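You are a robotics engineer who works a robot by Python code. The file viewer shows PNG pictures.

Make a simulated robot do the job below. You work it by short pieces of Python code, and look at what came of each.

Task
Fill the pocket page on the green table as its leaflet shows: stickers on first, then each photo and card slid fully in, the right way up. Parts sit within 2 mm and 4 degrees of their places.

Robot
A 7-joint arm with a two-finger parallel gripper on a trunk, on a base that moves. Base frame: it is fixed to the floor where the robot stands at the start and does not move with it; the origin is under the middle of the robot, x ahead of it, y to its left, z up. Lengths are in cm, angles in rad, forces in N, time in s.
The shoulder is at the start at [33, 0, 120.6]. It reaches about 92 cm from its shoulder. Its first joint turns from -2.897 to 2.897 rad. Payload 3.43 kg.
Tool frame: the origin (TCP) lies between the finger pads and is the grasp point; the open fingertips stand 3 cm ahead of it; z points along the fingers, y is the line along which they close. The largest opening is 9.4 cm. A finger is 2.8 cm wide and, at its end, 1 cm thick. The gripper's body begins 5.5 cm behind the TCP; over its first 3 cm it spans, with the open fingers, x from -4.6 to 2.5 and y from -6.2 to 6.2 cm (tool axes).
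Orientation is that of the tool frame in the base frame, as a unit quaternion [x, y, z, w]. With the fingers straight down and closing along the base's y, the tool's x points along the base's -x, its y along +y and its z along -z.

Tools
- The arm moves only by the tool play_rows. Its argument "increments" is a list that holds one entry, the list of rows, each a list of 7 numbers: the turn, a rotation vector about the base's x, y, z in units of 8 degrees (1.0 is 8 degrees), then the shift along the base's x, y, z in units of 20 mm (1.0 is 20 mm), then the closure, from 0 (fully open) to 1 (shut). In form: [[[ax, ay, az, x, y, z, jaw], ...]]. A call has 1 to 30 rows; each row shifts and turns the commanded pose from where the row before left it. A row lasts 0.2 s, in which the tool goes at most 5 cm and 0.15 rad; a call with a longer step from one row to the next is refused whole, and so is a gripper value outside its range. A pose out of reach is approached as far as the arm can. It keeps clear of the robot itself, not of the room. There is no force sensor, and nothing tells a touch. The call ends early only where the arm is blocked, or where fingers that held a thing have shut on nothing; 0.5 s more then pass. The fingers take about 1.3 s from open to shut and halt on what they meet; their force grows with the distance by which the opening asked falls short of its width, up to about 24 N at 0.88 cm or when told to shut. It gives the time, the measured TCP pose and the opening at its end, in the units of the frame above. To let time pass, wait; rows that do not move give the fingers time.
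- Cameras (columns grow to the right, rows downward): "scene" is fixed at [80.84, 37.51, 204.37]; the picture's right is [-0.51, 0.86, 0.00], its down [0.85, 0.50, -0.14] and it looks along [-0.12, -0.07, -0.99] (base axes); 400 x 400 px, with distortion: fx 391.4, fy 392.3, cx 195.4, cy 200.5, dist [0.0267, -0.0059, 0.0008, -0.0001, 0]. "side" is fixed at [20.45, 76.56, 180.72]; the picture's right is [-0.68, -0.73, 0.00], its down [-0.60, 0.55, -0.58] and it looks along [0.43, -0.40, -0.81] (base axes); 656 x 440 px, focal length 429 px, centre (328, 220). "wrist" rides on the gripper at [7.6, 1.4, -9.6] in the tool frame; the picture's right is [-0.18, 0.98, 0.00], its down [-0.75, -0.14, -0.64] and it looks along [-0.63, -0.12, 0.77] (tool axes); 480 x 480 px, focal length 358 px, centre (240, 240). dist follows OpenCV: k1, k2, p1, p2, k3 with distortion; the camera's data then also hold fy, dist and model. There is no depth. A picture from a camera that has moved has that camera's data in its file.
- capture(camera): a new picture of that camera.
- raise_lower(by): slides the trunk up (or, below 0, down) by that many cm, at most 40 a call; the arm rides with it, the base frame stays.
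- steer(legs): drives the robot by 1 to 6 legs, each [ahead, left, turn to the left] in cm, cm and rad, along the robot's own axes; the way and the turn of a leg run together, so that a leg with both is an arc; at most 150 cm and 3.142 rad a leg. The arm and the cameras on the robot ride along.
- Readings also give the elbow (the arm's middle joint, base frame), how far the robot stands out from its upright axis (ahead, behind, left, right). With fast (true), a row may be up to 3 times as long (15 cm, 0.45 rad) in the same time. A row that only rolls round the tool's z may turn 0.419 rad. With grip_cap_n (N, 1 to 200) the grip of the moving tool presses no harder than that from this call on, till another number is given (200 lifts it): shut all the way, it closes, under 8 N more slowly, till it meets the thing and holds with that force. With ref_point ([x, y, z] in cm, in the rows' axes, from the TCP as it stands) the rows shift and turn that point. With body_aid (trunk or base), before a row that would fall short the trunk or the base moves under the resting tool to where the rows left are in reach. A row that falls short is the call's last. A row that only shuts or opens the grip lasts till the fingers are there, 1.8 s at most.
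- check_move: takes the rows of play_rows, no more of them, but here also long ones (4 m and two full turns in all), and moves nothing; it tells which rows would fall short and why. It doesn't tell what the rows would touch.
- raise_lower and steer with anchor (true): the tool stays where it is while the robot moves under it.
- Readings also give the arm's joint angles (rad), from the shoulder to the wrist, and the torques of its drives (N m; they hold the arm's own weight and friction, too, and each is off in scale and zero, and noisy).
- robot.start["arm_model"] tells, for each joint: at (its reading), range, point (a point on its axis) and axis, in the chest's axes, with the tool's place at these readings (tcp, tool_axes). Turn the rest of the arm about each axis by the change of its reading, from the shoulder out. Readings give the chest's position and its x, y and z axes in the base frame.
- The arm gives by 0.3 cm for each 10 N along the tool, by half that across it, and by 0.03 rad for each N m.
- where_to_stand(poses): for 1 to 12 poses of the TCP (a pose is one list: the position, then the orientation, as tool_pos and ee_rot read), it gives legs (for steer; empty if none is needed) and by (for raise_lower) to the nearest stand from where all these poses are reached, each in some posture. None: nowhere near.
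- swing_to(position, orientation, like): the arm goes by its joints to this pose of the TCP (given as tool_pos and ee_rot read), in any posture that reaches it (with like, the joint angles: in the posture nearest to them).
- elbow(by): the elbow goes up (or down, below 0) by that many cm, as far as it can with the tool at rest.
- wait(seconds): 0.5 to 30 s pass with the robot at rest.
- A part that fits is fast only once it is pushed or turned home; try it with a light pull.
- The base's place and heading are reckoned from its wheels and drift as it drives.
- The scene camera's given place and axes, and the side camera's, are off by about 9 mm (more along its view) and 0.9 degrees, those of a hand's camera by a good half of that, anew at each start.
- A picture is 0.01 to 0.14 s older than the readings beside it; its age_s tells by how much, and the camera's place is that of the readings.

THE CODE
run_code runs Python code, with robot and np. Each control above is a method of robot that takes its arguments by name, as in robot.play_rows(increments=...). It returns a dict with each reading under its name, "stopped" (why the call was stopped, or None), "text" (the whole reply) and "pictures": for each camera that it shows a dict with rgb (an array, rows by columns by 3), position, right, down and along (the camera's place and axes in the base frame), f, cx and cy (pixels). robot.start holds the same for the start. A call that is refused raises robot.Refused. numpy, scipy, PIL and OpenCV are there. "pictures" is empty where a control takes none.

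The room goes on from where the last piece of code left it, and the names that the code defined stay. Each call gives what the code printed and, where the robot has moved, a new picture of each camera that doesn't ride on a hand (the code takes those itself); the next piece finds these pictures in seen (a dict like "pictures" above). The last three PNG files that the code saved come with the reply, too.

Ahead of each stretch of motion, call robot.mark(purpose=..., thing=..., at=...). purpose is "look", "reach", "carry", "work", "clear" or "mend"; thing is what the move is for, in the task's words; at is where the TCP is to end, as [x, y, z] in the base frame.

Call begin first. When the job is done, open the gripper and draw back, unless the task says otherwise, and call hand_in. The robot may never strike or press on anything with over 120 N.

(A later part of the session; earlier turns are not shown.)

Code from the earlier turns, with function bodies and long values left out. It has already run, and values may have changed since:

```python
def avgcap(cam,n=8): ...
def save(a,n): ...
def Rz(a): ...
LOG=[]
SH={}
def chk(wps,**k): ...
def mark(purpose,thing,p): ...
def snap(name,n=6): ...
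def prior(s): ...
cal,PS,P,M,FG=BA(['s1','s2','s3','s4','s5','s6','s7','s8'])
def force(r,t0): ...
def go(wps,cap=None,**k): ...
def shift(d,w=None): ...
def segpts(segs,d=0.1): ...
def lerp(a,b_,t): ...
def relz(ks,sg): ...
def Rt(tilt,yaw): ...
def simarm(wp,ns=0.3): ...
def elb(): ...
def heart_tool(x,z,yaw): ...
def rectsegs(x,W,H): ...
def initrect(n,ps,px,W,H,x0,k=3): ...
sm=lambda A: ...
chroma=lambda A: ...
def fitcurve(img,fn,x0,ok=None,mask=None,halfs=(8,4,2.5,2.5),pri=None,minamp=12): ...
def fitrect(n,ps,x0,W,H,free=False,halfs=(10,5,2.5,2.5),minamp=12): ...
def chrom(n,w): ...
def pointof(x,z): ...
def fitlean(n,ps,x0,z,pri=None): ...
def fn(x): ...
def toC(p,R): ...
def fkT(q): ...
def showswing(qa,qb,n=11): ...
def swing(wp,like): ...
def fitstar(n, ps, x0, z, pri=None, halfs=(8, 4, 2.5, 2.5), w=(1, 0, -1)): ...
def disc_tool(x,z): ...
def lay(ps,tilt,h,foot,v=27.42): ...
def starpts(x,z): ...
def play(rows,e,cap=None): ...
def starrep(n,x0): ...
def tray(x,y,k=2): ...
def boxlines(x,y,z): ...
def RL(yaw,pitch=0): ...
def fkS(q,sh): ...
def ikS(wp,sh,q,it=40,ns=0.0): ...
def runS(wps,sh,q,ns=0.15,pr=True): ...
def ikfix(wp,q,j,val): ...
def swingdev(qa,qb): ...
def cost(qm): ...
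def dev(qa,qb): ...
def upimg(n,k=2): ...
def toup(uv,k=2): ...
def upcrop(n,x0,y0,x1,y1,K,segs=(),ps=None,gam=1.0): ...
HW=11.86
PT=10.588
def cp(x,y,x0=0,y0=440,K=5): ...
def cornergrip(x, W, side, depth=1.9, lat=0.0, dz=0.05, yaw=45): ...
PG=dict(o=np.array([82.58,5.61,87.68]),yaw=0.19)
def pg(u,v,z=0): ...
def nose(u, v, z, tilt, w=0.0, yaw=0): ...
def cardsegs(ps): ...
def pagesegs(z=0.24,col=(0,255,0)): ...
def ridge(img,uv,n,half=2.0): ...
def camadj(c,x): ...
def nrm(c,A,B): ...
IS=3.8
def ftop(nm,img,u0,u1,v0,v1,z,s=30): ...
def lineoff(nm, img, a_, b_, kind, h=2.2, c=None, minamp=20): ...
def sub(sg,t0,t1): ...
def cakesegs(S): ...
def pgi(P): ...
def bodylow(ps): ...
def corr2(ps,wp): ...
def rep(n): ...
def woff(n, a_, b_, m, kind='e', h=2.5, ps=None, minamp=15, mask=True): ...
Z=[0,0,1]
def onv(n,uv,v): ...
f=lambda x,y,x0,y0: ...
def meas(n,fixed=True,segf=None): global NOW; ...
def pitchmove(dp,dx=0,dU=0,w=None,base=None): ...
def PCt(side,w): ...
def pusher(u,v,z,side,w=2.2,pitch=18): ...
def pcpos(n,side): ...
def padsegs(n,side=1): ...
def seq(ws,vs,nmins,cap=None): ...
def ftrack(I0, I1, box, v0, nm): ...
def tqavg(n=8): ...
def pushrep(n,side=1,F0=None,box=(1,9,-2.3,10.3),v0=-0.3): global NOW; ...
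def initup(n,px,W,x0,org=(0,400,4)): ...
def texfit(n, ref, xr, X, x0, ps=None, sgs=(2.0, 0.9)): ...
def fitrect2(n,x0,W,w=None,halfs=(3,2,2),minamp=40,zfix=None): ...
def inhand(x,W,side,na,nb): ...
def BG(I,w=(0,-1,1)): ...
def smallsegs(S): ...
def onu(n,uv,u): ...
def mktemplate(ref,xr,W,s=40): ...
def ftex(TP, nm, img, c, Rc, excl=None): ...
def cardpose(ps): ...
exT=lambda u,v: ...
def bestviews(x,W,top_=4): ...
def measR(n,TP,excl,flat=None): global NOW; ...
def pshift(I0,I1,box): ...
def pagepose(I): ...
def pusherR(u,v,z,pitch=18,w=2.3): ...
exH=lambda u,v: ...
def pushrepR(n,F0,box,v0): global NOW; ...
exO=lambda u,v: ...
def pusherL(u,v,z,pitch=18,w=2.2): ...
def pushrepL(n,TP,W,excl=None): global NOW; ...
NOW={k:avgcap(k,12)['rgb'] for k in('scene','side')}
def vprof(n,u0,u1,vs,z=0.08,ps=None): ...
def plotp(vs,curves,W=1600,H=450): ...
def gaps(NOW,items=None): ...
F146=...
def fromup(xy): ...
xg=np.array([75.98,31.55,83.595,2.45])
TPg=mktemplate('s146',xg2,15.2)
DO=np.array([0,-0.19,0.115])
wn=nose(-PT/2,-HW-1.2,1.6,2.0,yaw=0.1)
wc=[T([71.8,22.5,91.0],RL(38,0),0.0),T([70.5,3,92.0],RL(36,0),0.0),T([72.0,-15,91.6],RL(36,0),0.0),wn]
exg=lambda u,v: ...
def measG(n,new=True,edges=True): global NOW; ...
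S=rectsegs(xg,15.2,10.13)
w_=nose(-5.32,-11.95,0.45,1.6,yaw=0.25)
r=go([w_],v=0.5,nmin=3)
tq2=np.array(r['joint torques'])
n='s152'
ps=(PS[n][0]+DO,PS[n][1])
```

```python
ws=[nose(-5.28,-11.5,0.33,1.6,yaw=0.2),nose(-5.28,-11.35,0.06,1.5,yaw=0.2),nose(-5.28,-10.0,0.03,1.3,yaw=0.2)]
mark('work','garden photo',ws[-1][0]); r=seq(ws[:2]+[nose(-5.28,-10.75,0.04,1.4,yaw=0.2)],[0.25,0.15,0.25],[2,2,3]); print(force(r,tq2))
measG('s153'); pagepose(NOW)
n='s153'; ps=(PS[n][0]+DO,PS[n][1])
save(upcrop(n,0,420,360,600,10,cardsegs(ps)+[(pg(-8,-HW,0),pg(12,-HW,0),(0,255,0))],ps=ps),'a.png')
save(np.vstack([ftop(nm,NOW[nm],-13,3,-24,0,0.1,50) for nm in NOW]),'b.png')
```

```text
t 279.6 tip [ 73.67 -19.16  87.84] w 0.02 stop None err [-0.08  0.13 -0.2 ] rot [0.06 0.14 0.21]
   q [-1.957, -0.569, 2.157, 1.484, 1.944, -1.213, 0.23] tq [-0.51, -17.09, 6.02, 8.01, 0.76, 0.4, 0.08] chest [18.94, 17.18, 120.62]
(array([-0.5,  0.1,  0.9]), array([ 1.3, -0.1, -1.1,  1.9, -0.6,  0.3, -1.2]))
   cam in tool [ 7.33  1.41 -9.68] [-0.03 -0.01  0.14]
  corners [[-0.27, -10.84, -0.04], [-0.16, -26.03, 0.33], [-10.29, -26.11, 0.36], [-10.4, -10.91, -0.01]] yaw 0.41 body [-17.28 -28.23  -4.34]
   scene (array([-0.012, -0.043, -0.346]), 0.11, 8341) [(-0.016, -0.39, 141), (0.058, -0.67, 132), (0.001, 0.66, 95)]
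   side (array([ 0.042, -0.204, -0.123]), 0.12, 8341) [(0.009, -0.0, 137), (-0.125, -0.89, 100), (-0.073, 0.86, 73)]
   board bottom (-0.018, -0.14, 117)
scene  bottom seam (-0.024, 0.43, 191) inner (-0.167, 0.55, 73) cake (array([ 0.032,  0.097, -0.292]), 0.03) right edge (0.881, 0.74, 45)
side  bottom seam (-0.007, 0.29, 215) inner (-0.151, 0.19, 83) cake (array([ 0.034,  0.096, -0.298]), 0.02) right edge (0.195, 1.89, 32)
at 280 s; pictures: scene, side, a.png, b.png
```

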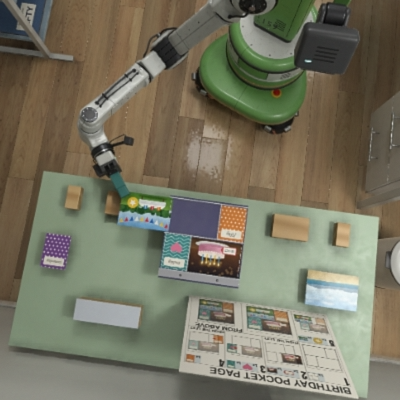

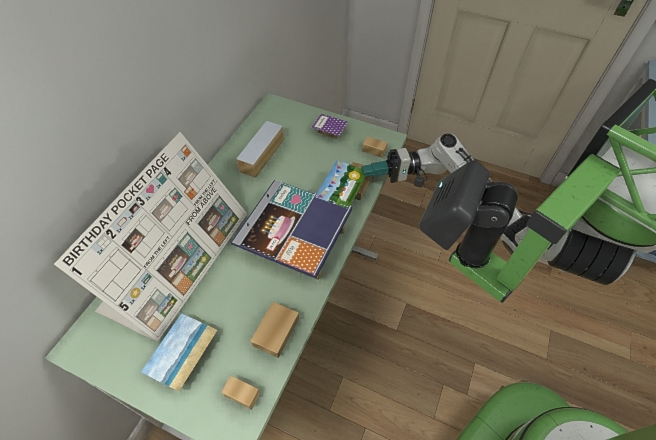

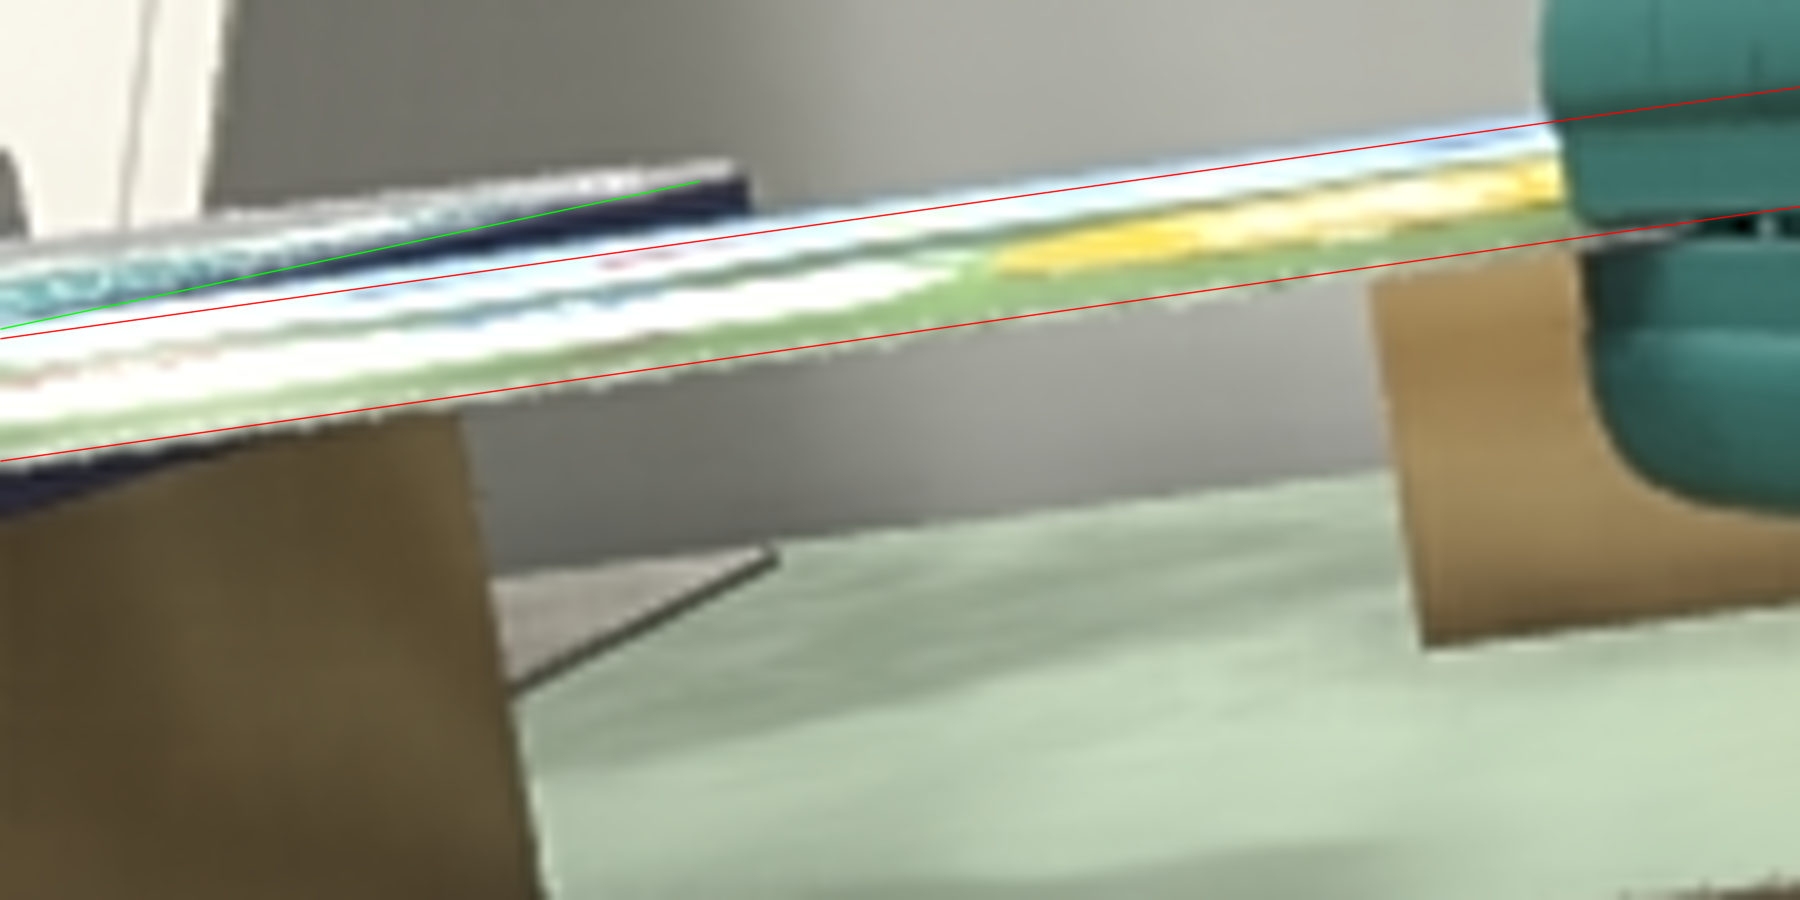

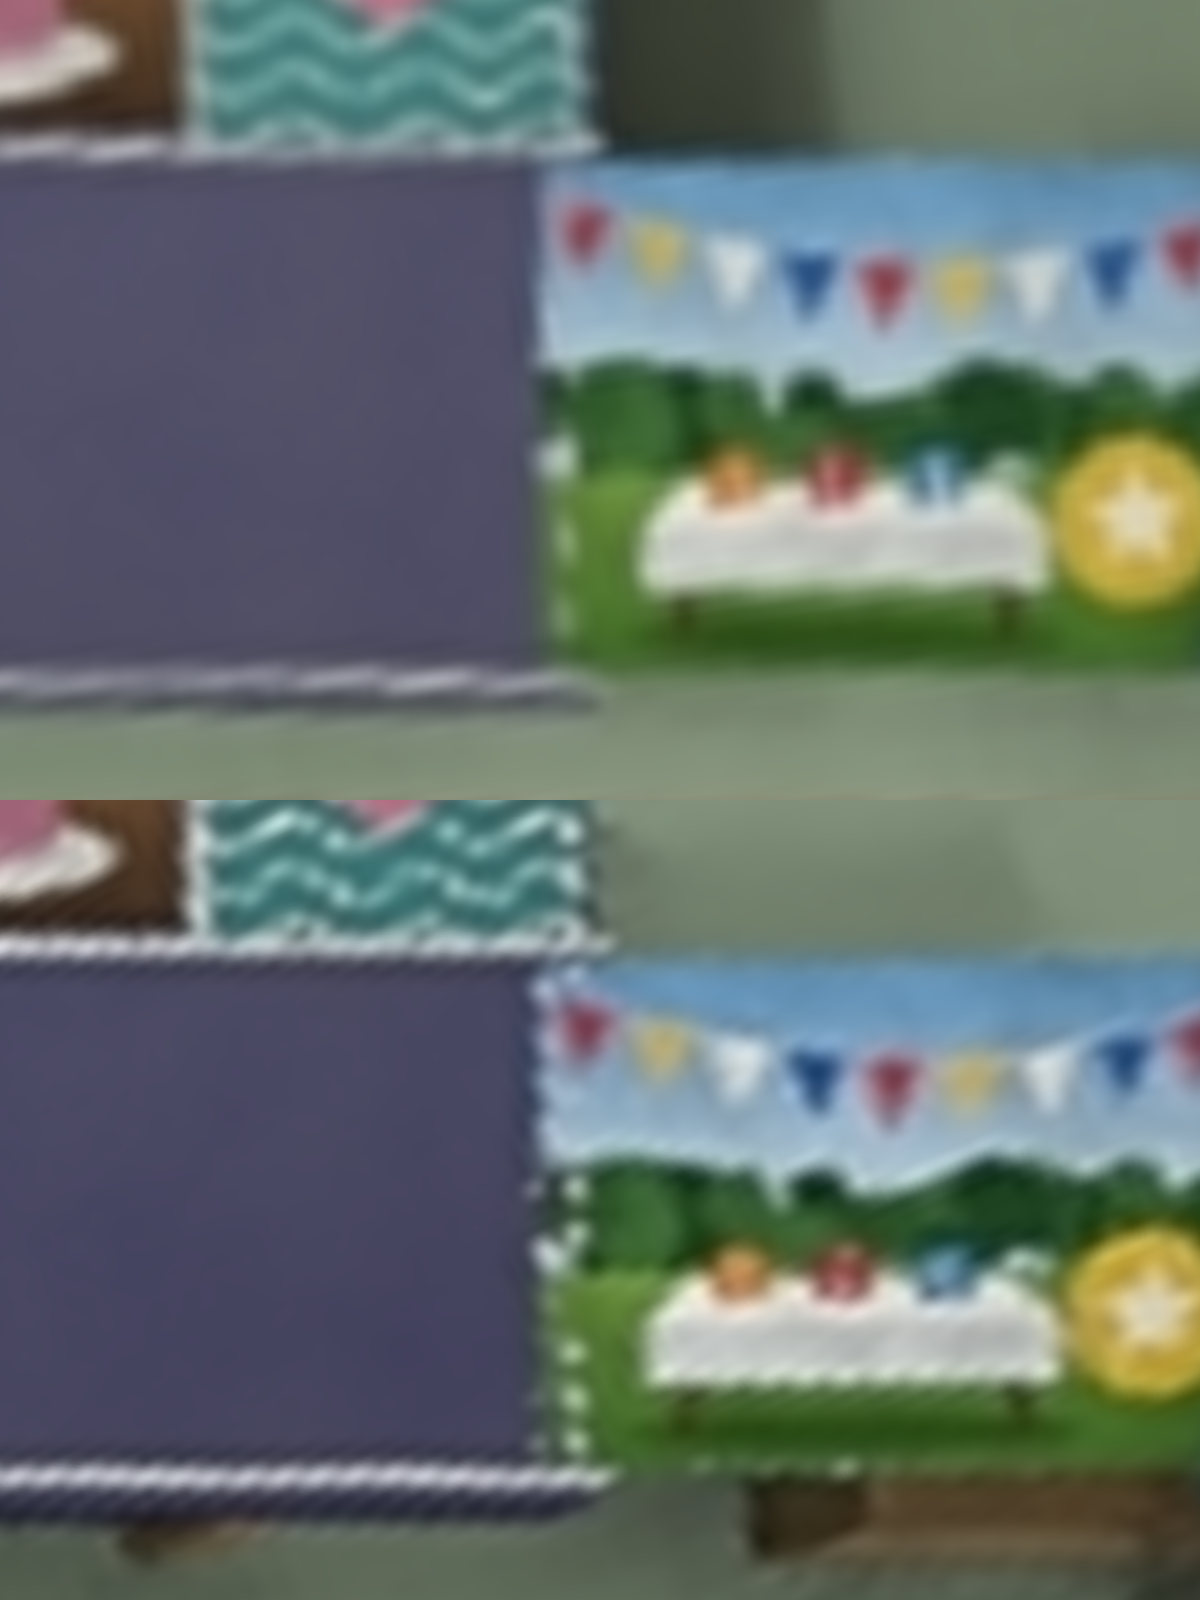

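```python
ws=[nose(-5.26,-8.5,0.08,0.5,yaw=0.15),nose(-5.25,-6.0,0.1,0.1,yaw=0.12),nose(-5.25,-2.0,0.1,0.0,yaw=0.12)]
mark('work','garden photo',ws[-1][0]); r=go(ws,v=0.7); print(force(r,tq2))
measG('s154'); pagepose(NOW)
n='s154'; ps=(PS[n][0]+DO,PS[n][1])
save(upcrop(n,0,420,360,600,10),'a.png')
save(np.vstack([ftop(nm,NOW[nm],-13,3,-20,6,0.05,50) for nm in NOW]),'b.png')
```

```text
t 283.1 tip [ 73.77 -10.61  87.49] w 0.02 stop None err [ 0.03 -0.06 -0.27] rot [-0.06  0.05  0.04]
   q [-1.838, -0.365, 2.023, 1.751, 1.765, -1.154, 0.358] tq [-0.79, -10.02, 4.3, 9.28, 0.58, 0.62, 0.17] chest [18.93, 17.18, 120.63]
(array([-6.1, -2.7,  2.2]), array([ 8.4, 16.7, -0.5,  7.4, -2.9,  1.6,  0.6]))
   cam in tool [ 7.53  1.52 -9.68] [-0.01  0.13  0.17]
  corners [[-0.18, -2.2, 0.03], [-0.12, -17.4, 0.05], [-10.25, -17.44, 0.06], [-10.31, -2.24, 0.04]] yaw 0.24 body [-17.23 -19.44  -4.71]
   scene (array([-0.011,  0.144, -0.308]), 0.13, 8341) [(0.037, -0.47, 80), (0.059, -0.81, 131), (0.201, 0.77, 97)]
   side (array([ 0.039,  0.02 , -0.097]), 0.18, 8341) [(0.049, -0.38, 81), (0.016, -0.55, 134), (0.145, 0.59, 93)]
   board bottom (-0.036, 0.11, 268)
scene  bottom seam (-0.018, 0.58, 197) inner (-0.17, 0.49, 72) cake (array([ 0.03 ,  0.1  , -0.308]), 0.03) right edge (0.271, 1.65, 35)
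side  bottom seam (-0.005, 0.3, 215) inner (-0.143, 0.17, 83) cake (array([ 0.032,  0.099, -0.308]), 0.02) right edge (0.071, 1.87, 24)
at 283 s; pictures: scene, side, a.png, b.png
```

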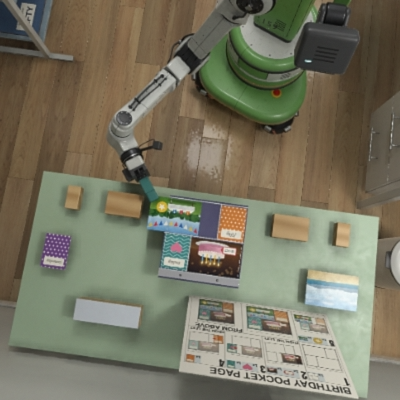

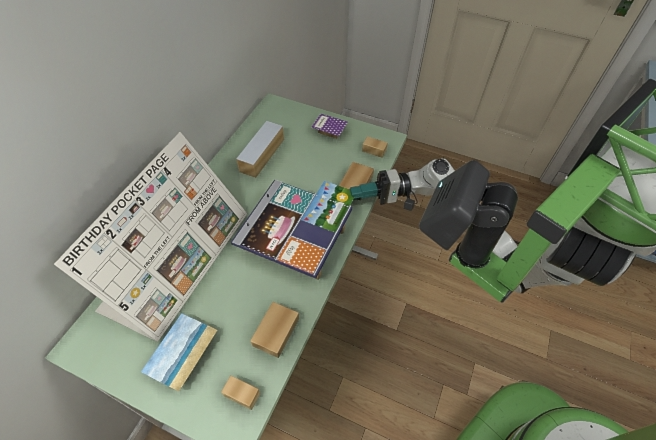

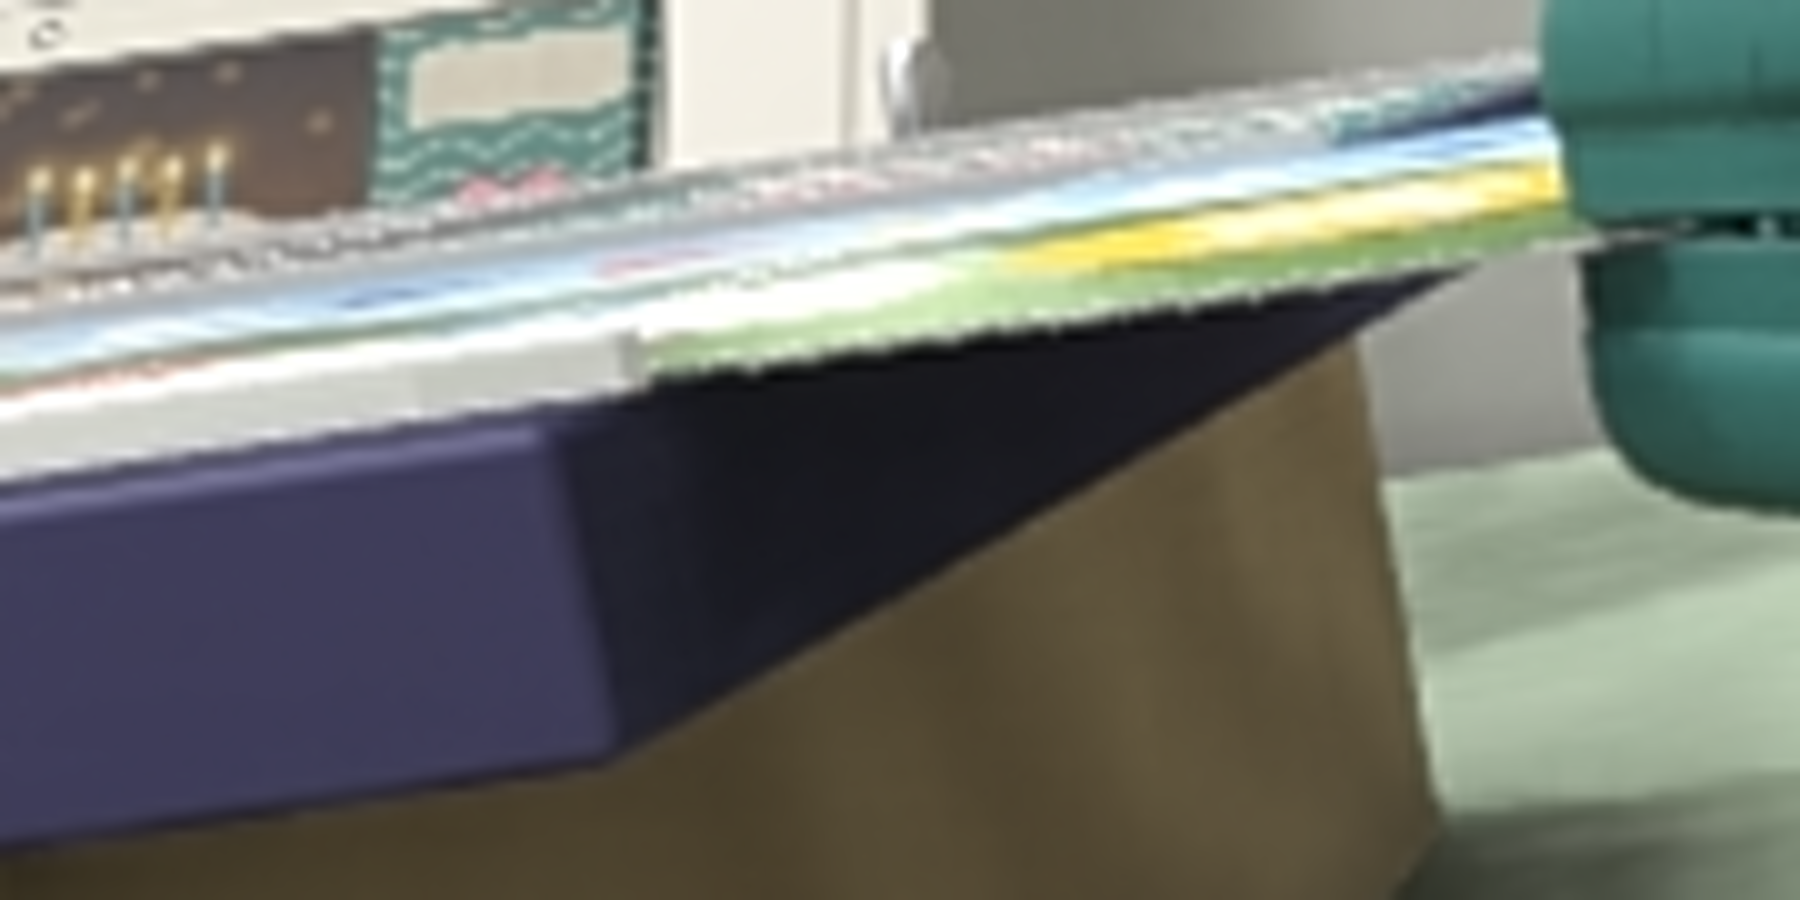

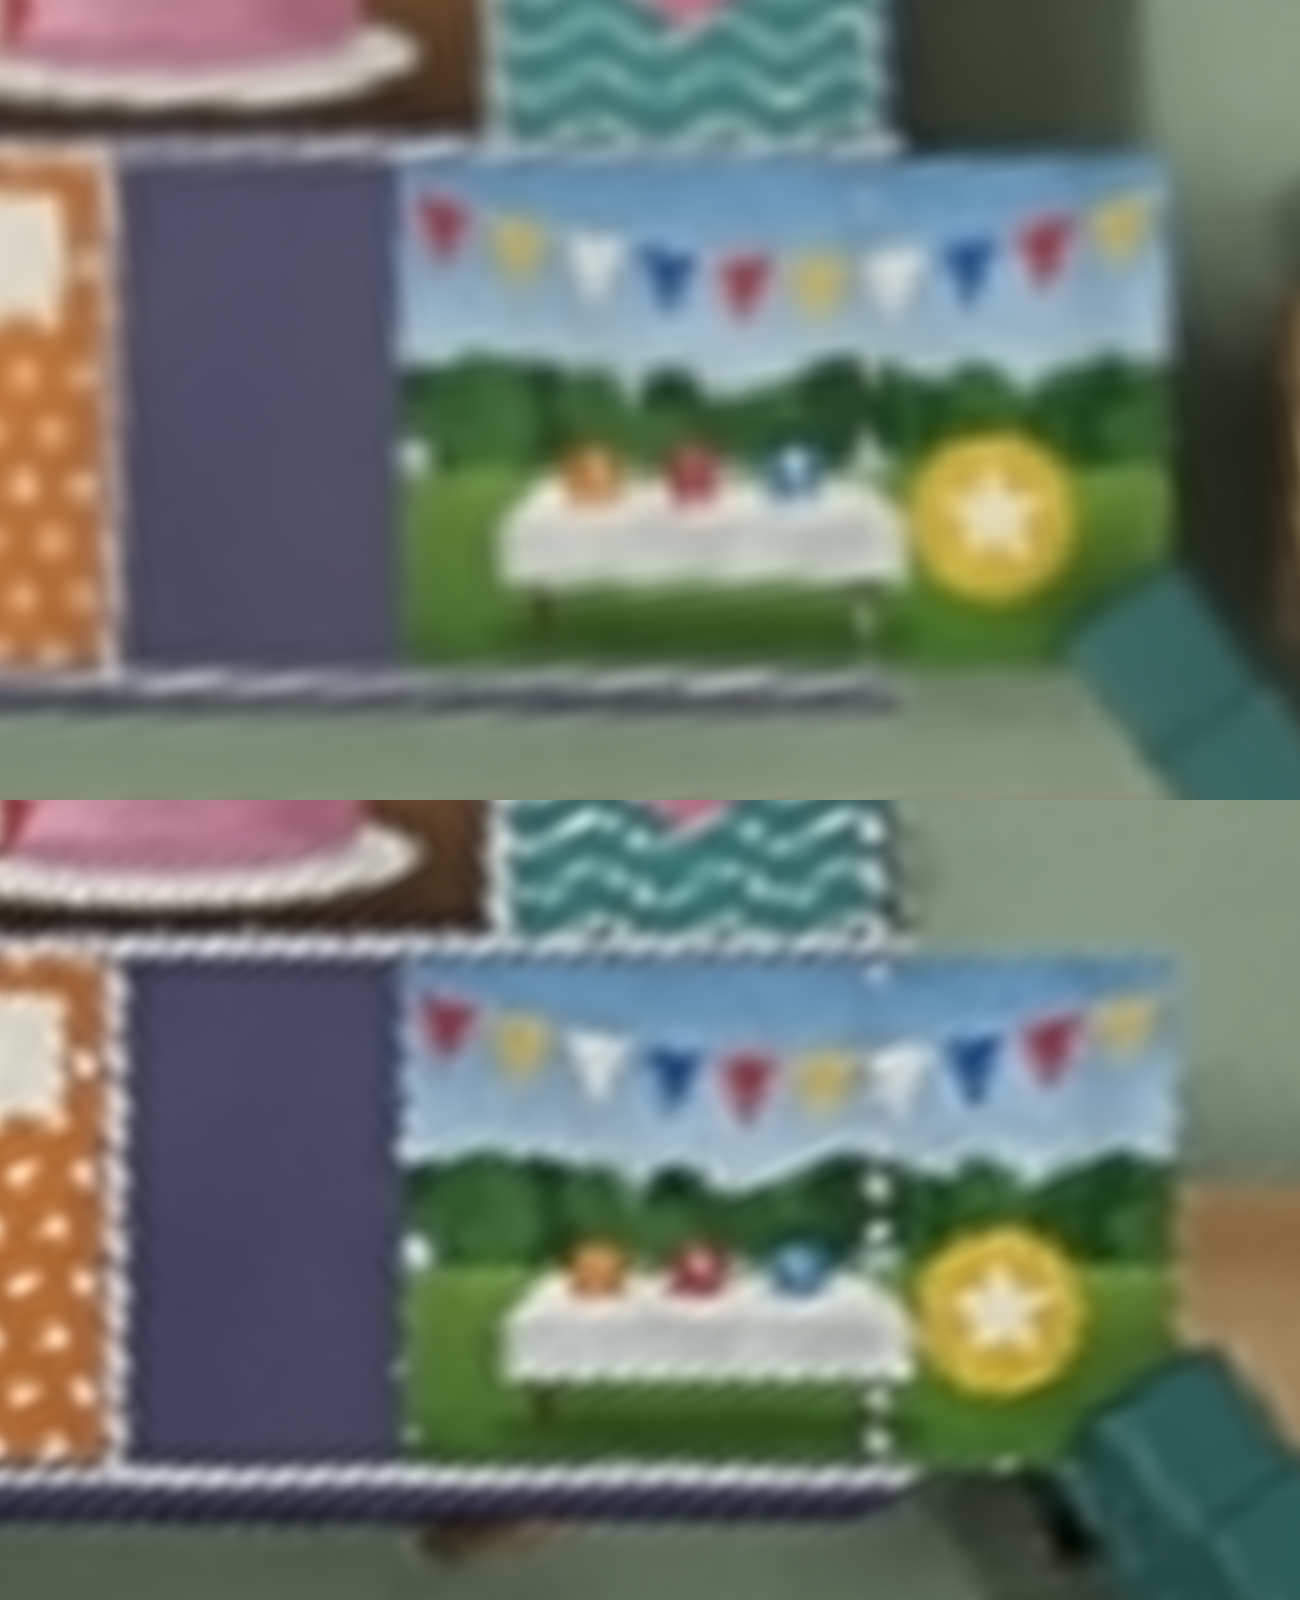

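```python
w_=nose(-5.26,0.45,0.07,0.0,yaw=0.12); mark('work','garden photo',w_[0]); r=go([w_],v=0.45,nmin=4)
measG('s155'); pagepose(NOW); F155=NOW
n='s155'; ps=(PS[n][0]+DO,PS[n][1])
save(upcrop(n,0,420,360,600,10),'a.png')
save(np.vstack([ftop(nm,NOW[nm],-13,3,-20,6,0.05,50) for nm in NOW]),'b.png')
```

```text
t 284.8 tip [73.63 -8.11 87.54] w 0.02 stop None err [-0.08 -0.02 -0.19] rot [-0.06  0.05  0.04]
   q [-1.796, -0.304, 1.976, 1.813, 1.703, -1.15, 0.387] tq [-0.13, -8.35, 4.17, 8.99, 0.5, 0.43, 0.15] chest [18.93, 17.18, 120.63]
   cam in tool [ 7.35  1.42 -9.73] [-0.05  0.06  0.22]
  corners [[-0.22, 0.16, 0.01], [-0.19, -15.04, 0.01], [-10.32, -15.07, 0.02], [-10.35, 0.13, 0.02]] yaw 0.14 body [-14.34 -21.07  -4.74]
   scene (array([-0.007,  0.122, -0.121]), 0.11, 8341) [(0.557, 0.24, 93), (0.0, -0.49, 129), (0.197, 0.4, 98)]
   side (array([0.045, 0.054, 0.033]), 0.14, 8341) [(0.634, 0.5, 96), (-0.074, -0.15, 130), (0.175, 0.61, 96)]
   board bottom (-0.13, 0.33, 48)
scene  bottom seam (-0.012, 0.58, 198) inner (-0.172, 0.44, 73) cake (array([ 0.03 ,  0.101, -0.306]), 0.03) right edge (-0.352, 0.09, 43)
side  bottom seam (0.001, 0.32, 215) inner (-0.143, 0.17, 83) cake (array([ 0.032,  0.099, -0.313]), 0.02) right edge (-0.337, -0.11, 42)
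at 285 s; pictures: scene, side, a.png, b.png
```

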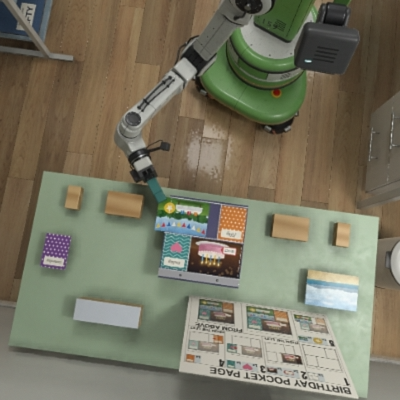

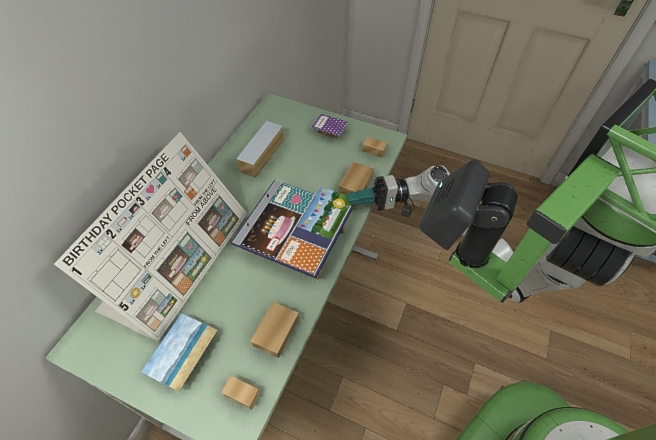

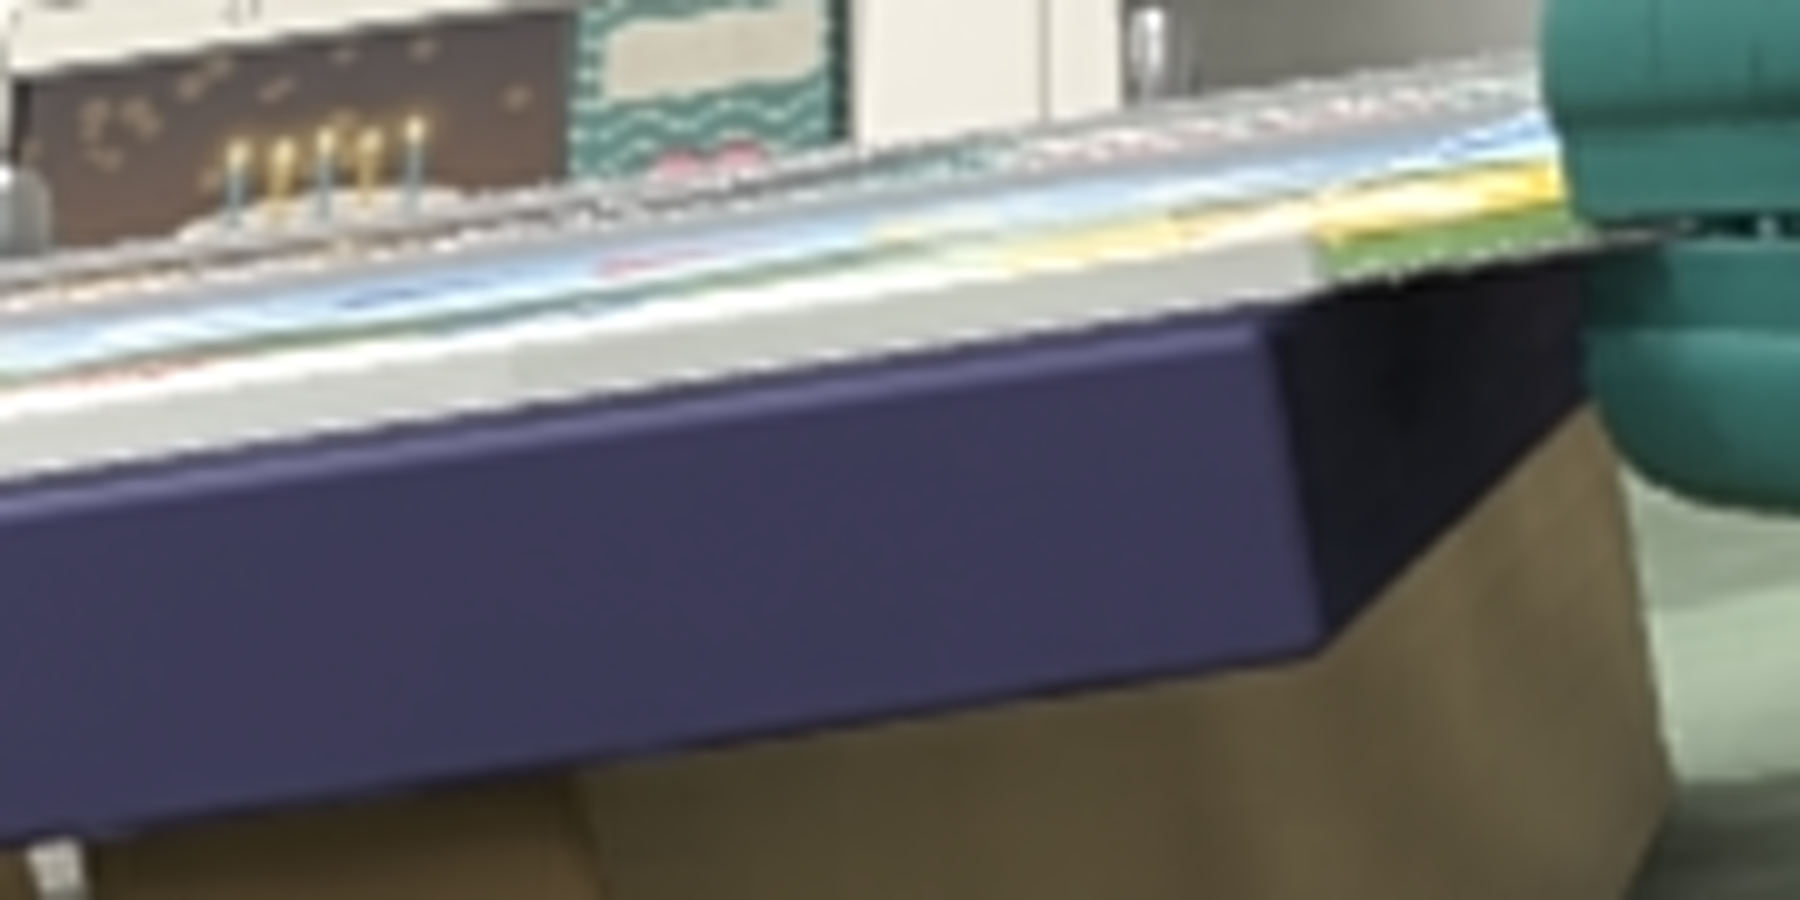

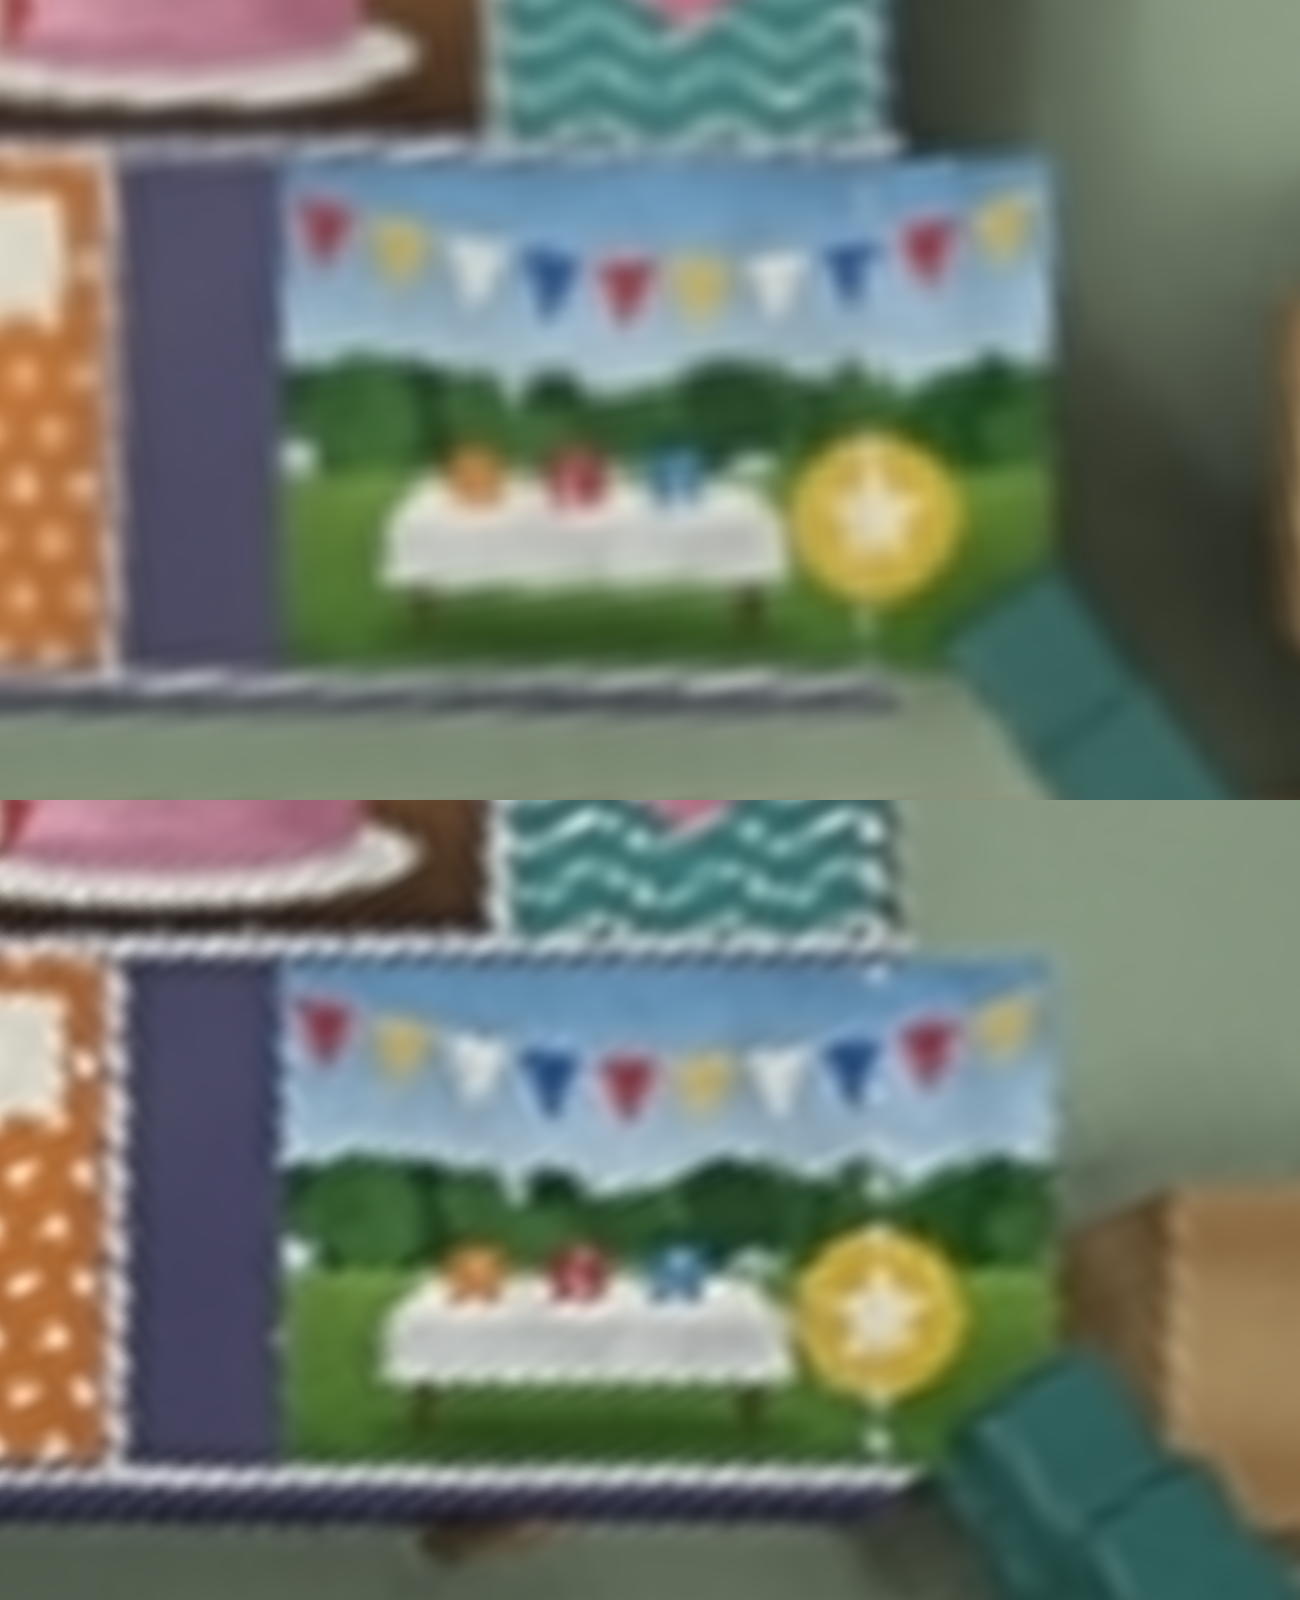

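```python
for rr,cm in LOG:
    if cm is not None and 220<rr['time']<233: print(round(rr['time'],1),pgi(cm[0]+DO+cm[1]@PCt(-1,cm[2])).round(3),cm[2],rr['gripper_width'])
for n in ['s%d'%i for i in range(124,133)]:
    if n in PS: print(n,round(SH[n]['r']['time'],1),(pcpos(n,-1)+DO).round(3),woff(n,pg(2,-HW,-1.2),pg(13,-HW,-1.2),Z,h=3,ps=(PS[n][0]+DO,PS[n][1])))
def fing(w_):
    p,R,w=w_; return {k:pgi(p+DO+R@[x,y*w/2,3.05]).round(2).tolist() for k,x,y in(('UL',1.4,1),('UR',-1.4,1),('LL',1.4,-1),('LR',-1.4,-1))},bodylow((p+DO,R))
wa=shift([0,-0.3,0],2.3)
p,R,w=pusherR(-8.3,-15.5,0.9,pitch=9); wb=(p,R,w); wc_=pusherR(-5.3,-15.5,-0.35)
for w_ in(wa,wb,wc_,pusherR(-5.3,-12.3,-0.35)): print(fing(w_))
r=chk([wa,wb,wc_,pusherR(-5.3,-11.5,0)],v=1.0)
```

```text
220.5 [  0.432 -14.239   1.559] 2.3 2.31
222.7 [  5.2  -17.4   -0.58] 2.3 2.31
224.0 [  5.2  -15.3   -0.52] 2.3 2.31
225.6 [  5.2  -12.7   -0.35] 2.3 2.31
227.1 [  5.25 -12.1   -0.01] 2.3 2.31
228.1 [  5.25  -11.78    0.015] 2.3 2.34
229.1 [  5.25  -11.42    0.025] 2.3 2.35
230.0 [  5.25 -11.76  -0.03] 2.3 2.33
230.9 [  5.25 -11.48  -0.05] 2.3 2.33
231.9 [  5.2 -13.    0.3] 2.3 2.3
s124 220.5 [  0.417 -14.27    1.476] (-0.058, -0.19, 120)
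s125 222.7 [  5.098 -17.459  -0.637] (0.068, -0.11, 37)
s126 225.6 [  5.103 -12.821  -0.388] (-0.155, 0.34, 115)
s127 227.1 [  5.184 -12.11   -0.083] (-0.079, 0.38, 134)
s128 228.1 [  5.173 -11.903  -0.037] (-0.125, 0.39, 148)
s129 229.1 [  5.305 -11.43    0.099] (-0.103, 0.38, 166)
s130 230.0 [  5.207 -11.865  -0.034] (-0.185, 0.27, 150)
s131 230.9 [  5.207 -11.646  -0.013] (-0.176, 0.39, 157)
s132 235.9 [-14.397 -34.262   3.73 ] (nan, nan, 0)
({'UL': [-9.7, -13.01, 1.31], 'UR': [-8.04, -15.27, 1.31], 'LL': [-9.7, -13.01, -0.99], 'LR': [-8.04, -15.27, -0.99]}, array([-14.32, -21.25,  -4.59]))
({'UL': [-8.3, -15.5, 0.9], 'UR': [-6.32, -17.48, 0.9], 'LL': [-8.55, -15.75, -1.37], 'LR': [-6.57, -17.73, -1.37]}, array([-12.2 , -24.92,  -3.58]))
({'UL': [-5.3, -15.5, -0.35], 'UR': [-3.32, -17.48, -0.35], 'LL': [-5.8, -16.0, -2.54], 'LR': [-3.82, -17.98, -2.54]}, array([ -9.61, -25.33,  -3.3 ]))
({'UL': [-5.3, -12.3, -0.35], 'UR': [-3.32, -14.28, -0.35], 'LL': [-5.8, -12.8, -2.54], 'LR': [-3.82, -14.78, -2.54]}, array([ -9.61, -22.13,  -3.3 ]))
14 rows: every row is in reach
at 285 s; pictures: scene, side
```

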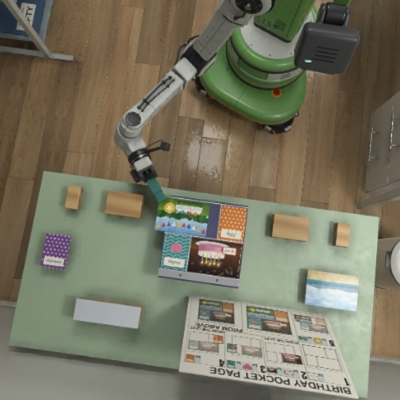

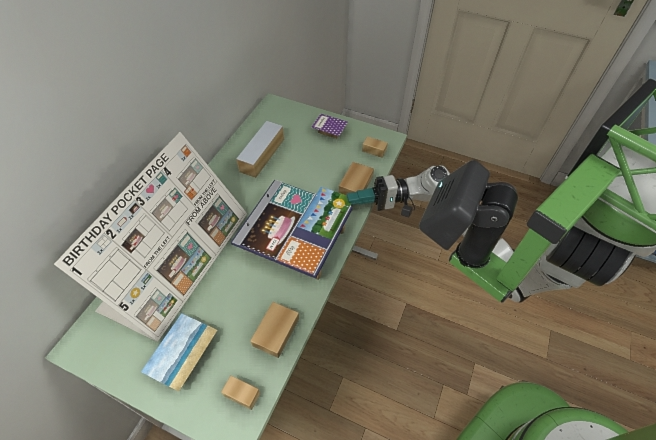

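```python
w0=shift([0,0,0],2.3); mark('reach','garden photo',wc_[0]); go([w0],cap=20,nmin=1)
r=go([wb,wc_],v=1.1,wv=0.1); tq3=np.array(r['joint torques'])
def repG(n):
    global NOW
    s=snap(n,10); PS[n]=prior(s); ps=(PS[n][0]+DO,PS[n][1]); pc=pcpos(n,-1)+DO; bb=woff(n,pg(-10.5,-HW,-1.25),pg(3,-HW,-1.25),Z,h=3,ps=ps); print('corner',pc,'board bottom',bb,'rel z %.3f'%(pc[2]-bb[0]))
    NOW={k:avgcap(k,8)['rgb'] for k in('scene','side')}; v0=np.clip(pc[1],-14.95,-11.5)
    for nm in NOW:
        x=ftex(TPg,nm,NOW[nm],pg(-PT/2,v0+7.6,0),Rz(PG['yaw']),lambda u,v:(v<-6.3))[0]
        print(nm,'trailing edge %.2f'%(v0+x[1]),'du,yaw',x[[0,2]],'orange',ftrack(F146[nm],NOW[nm],(-9.5,-1,4.8,10.4),0,nm)[0],'teal',ftrack(F146[nm],NOW[nm],(1,9.5,-10.4,-4.8),0,nm)[0],'cake',ftrack(F146[nm],NOW[nm],(1,9,-2.8,10.2),0,nm)[0])
repG('s156')
save(upcrop('s156',0,200,700,700,5),'a.png')
```

```text
t 285.8 tip [73.72 -8.1  87.55] w 2.28 stop None err [ 0.    0.   -0.18] rot [-0.06  0.05  0.04]
   q [-1.796, -0.304, 1.976, 1.813, 1.703, -1.15, 0.387] tq [-0.27, -9.22, 4.06, 9.24, 0.67, 0.54, 0.15] chest [18.93, 17.18, 120.63]
t 287.8 tip [ 78.12 -10.98  85.94] w 2.28 stop None err [ 0.08 -0.   -0.21] rot [ 0.13 -0.29  0.28]
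   q [-2.075, -0.656, 1.998, 1.613, 1.688, -1.152, 0.489] tq [0.15, -16.29, 7.36, 8.23, 0.3, 0.71, 0.17] chest [18.95, 17.21, 120.43]
   cam in tool [ 7.52  1.33 -9.55] [ 0.03 -0.12  0.22]
corner [ -5.187 -15.489  -0.547] board bottom (-0.005, -0.01, 37) rel z -0.542
scene trailing edge -14.79 du,yaw [ 0.012 -0.059] orange [0.    0.003 0.008] teal [-0.004  0.004 -0.047] cake [-0.003  0.002 -0.018]
side trailing edge -14.90 du,yaw [0.068 0.275] orange [-0.001  0.005  0.02 ] teal [-0.004  0.    -0.037] cake [-0.003  0.002 -0.011]
at 288 s; pictures: scene, side, a.png
```

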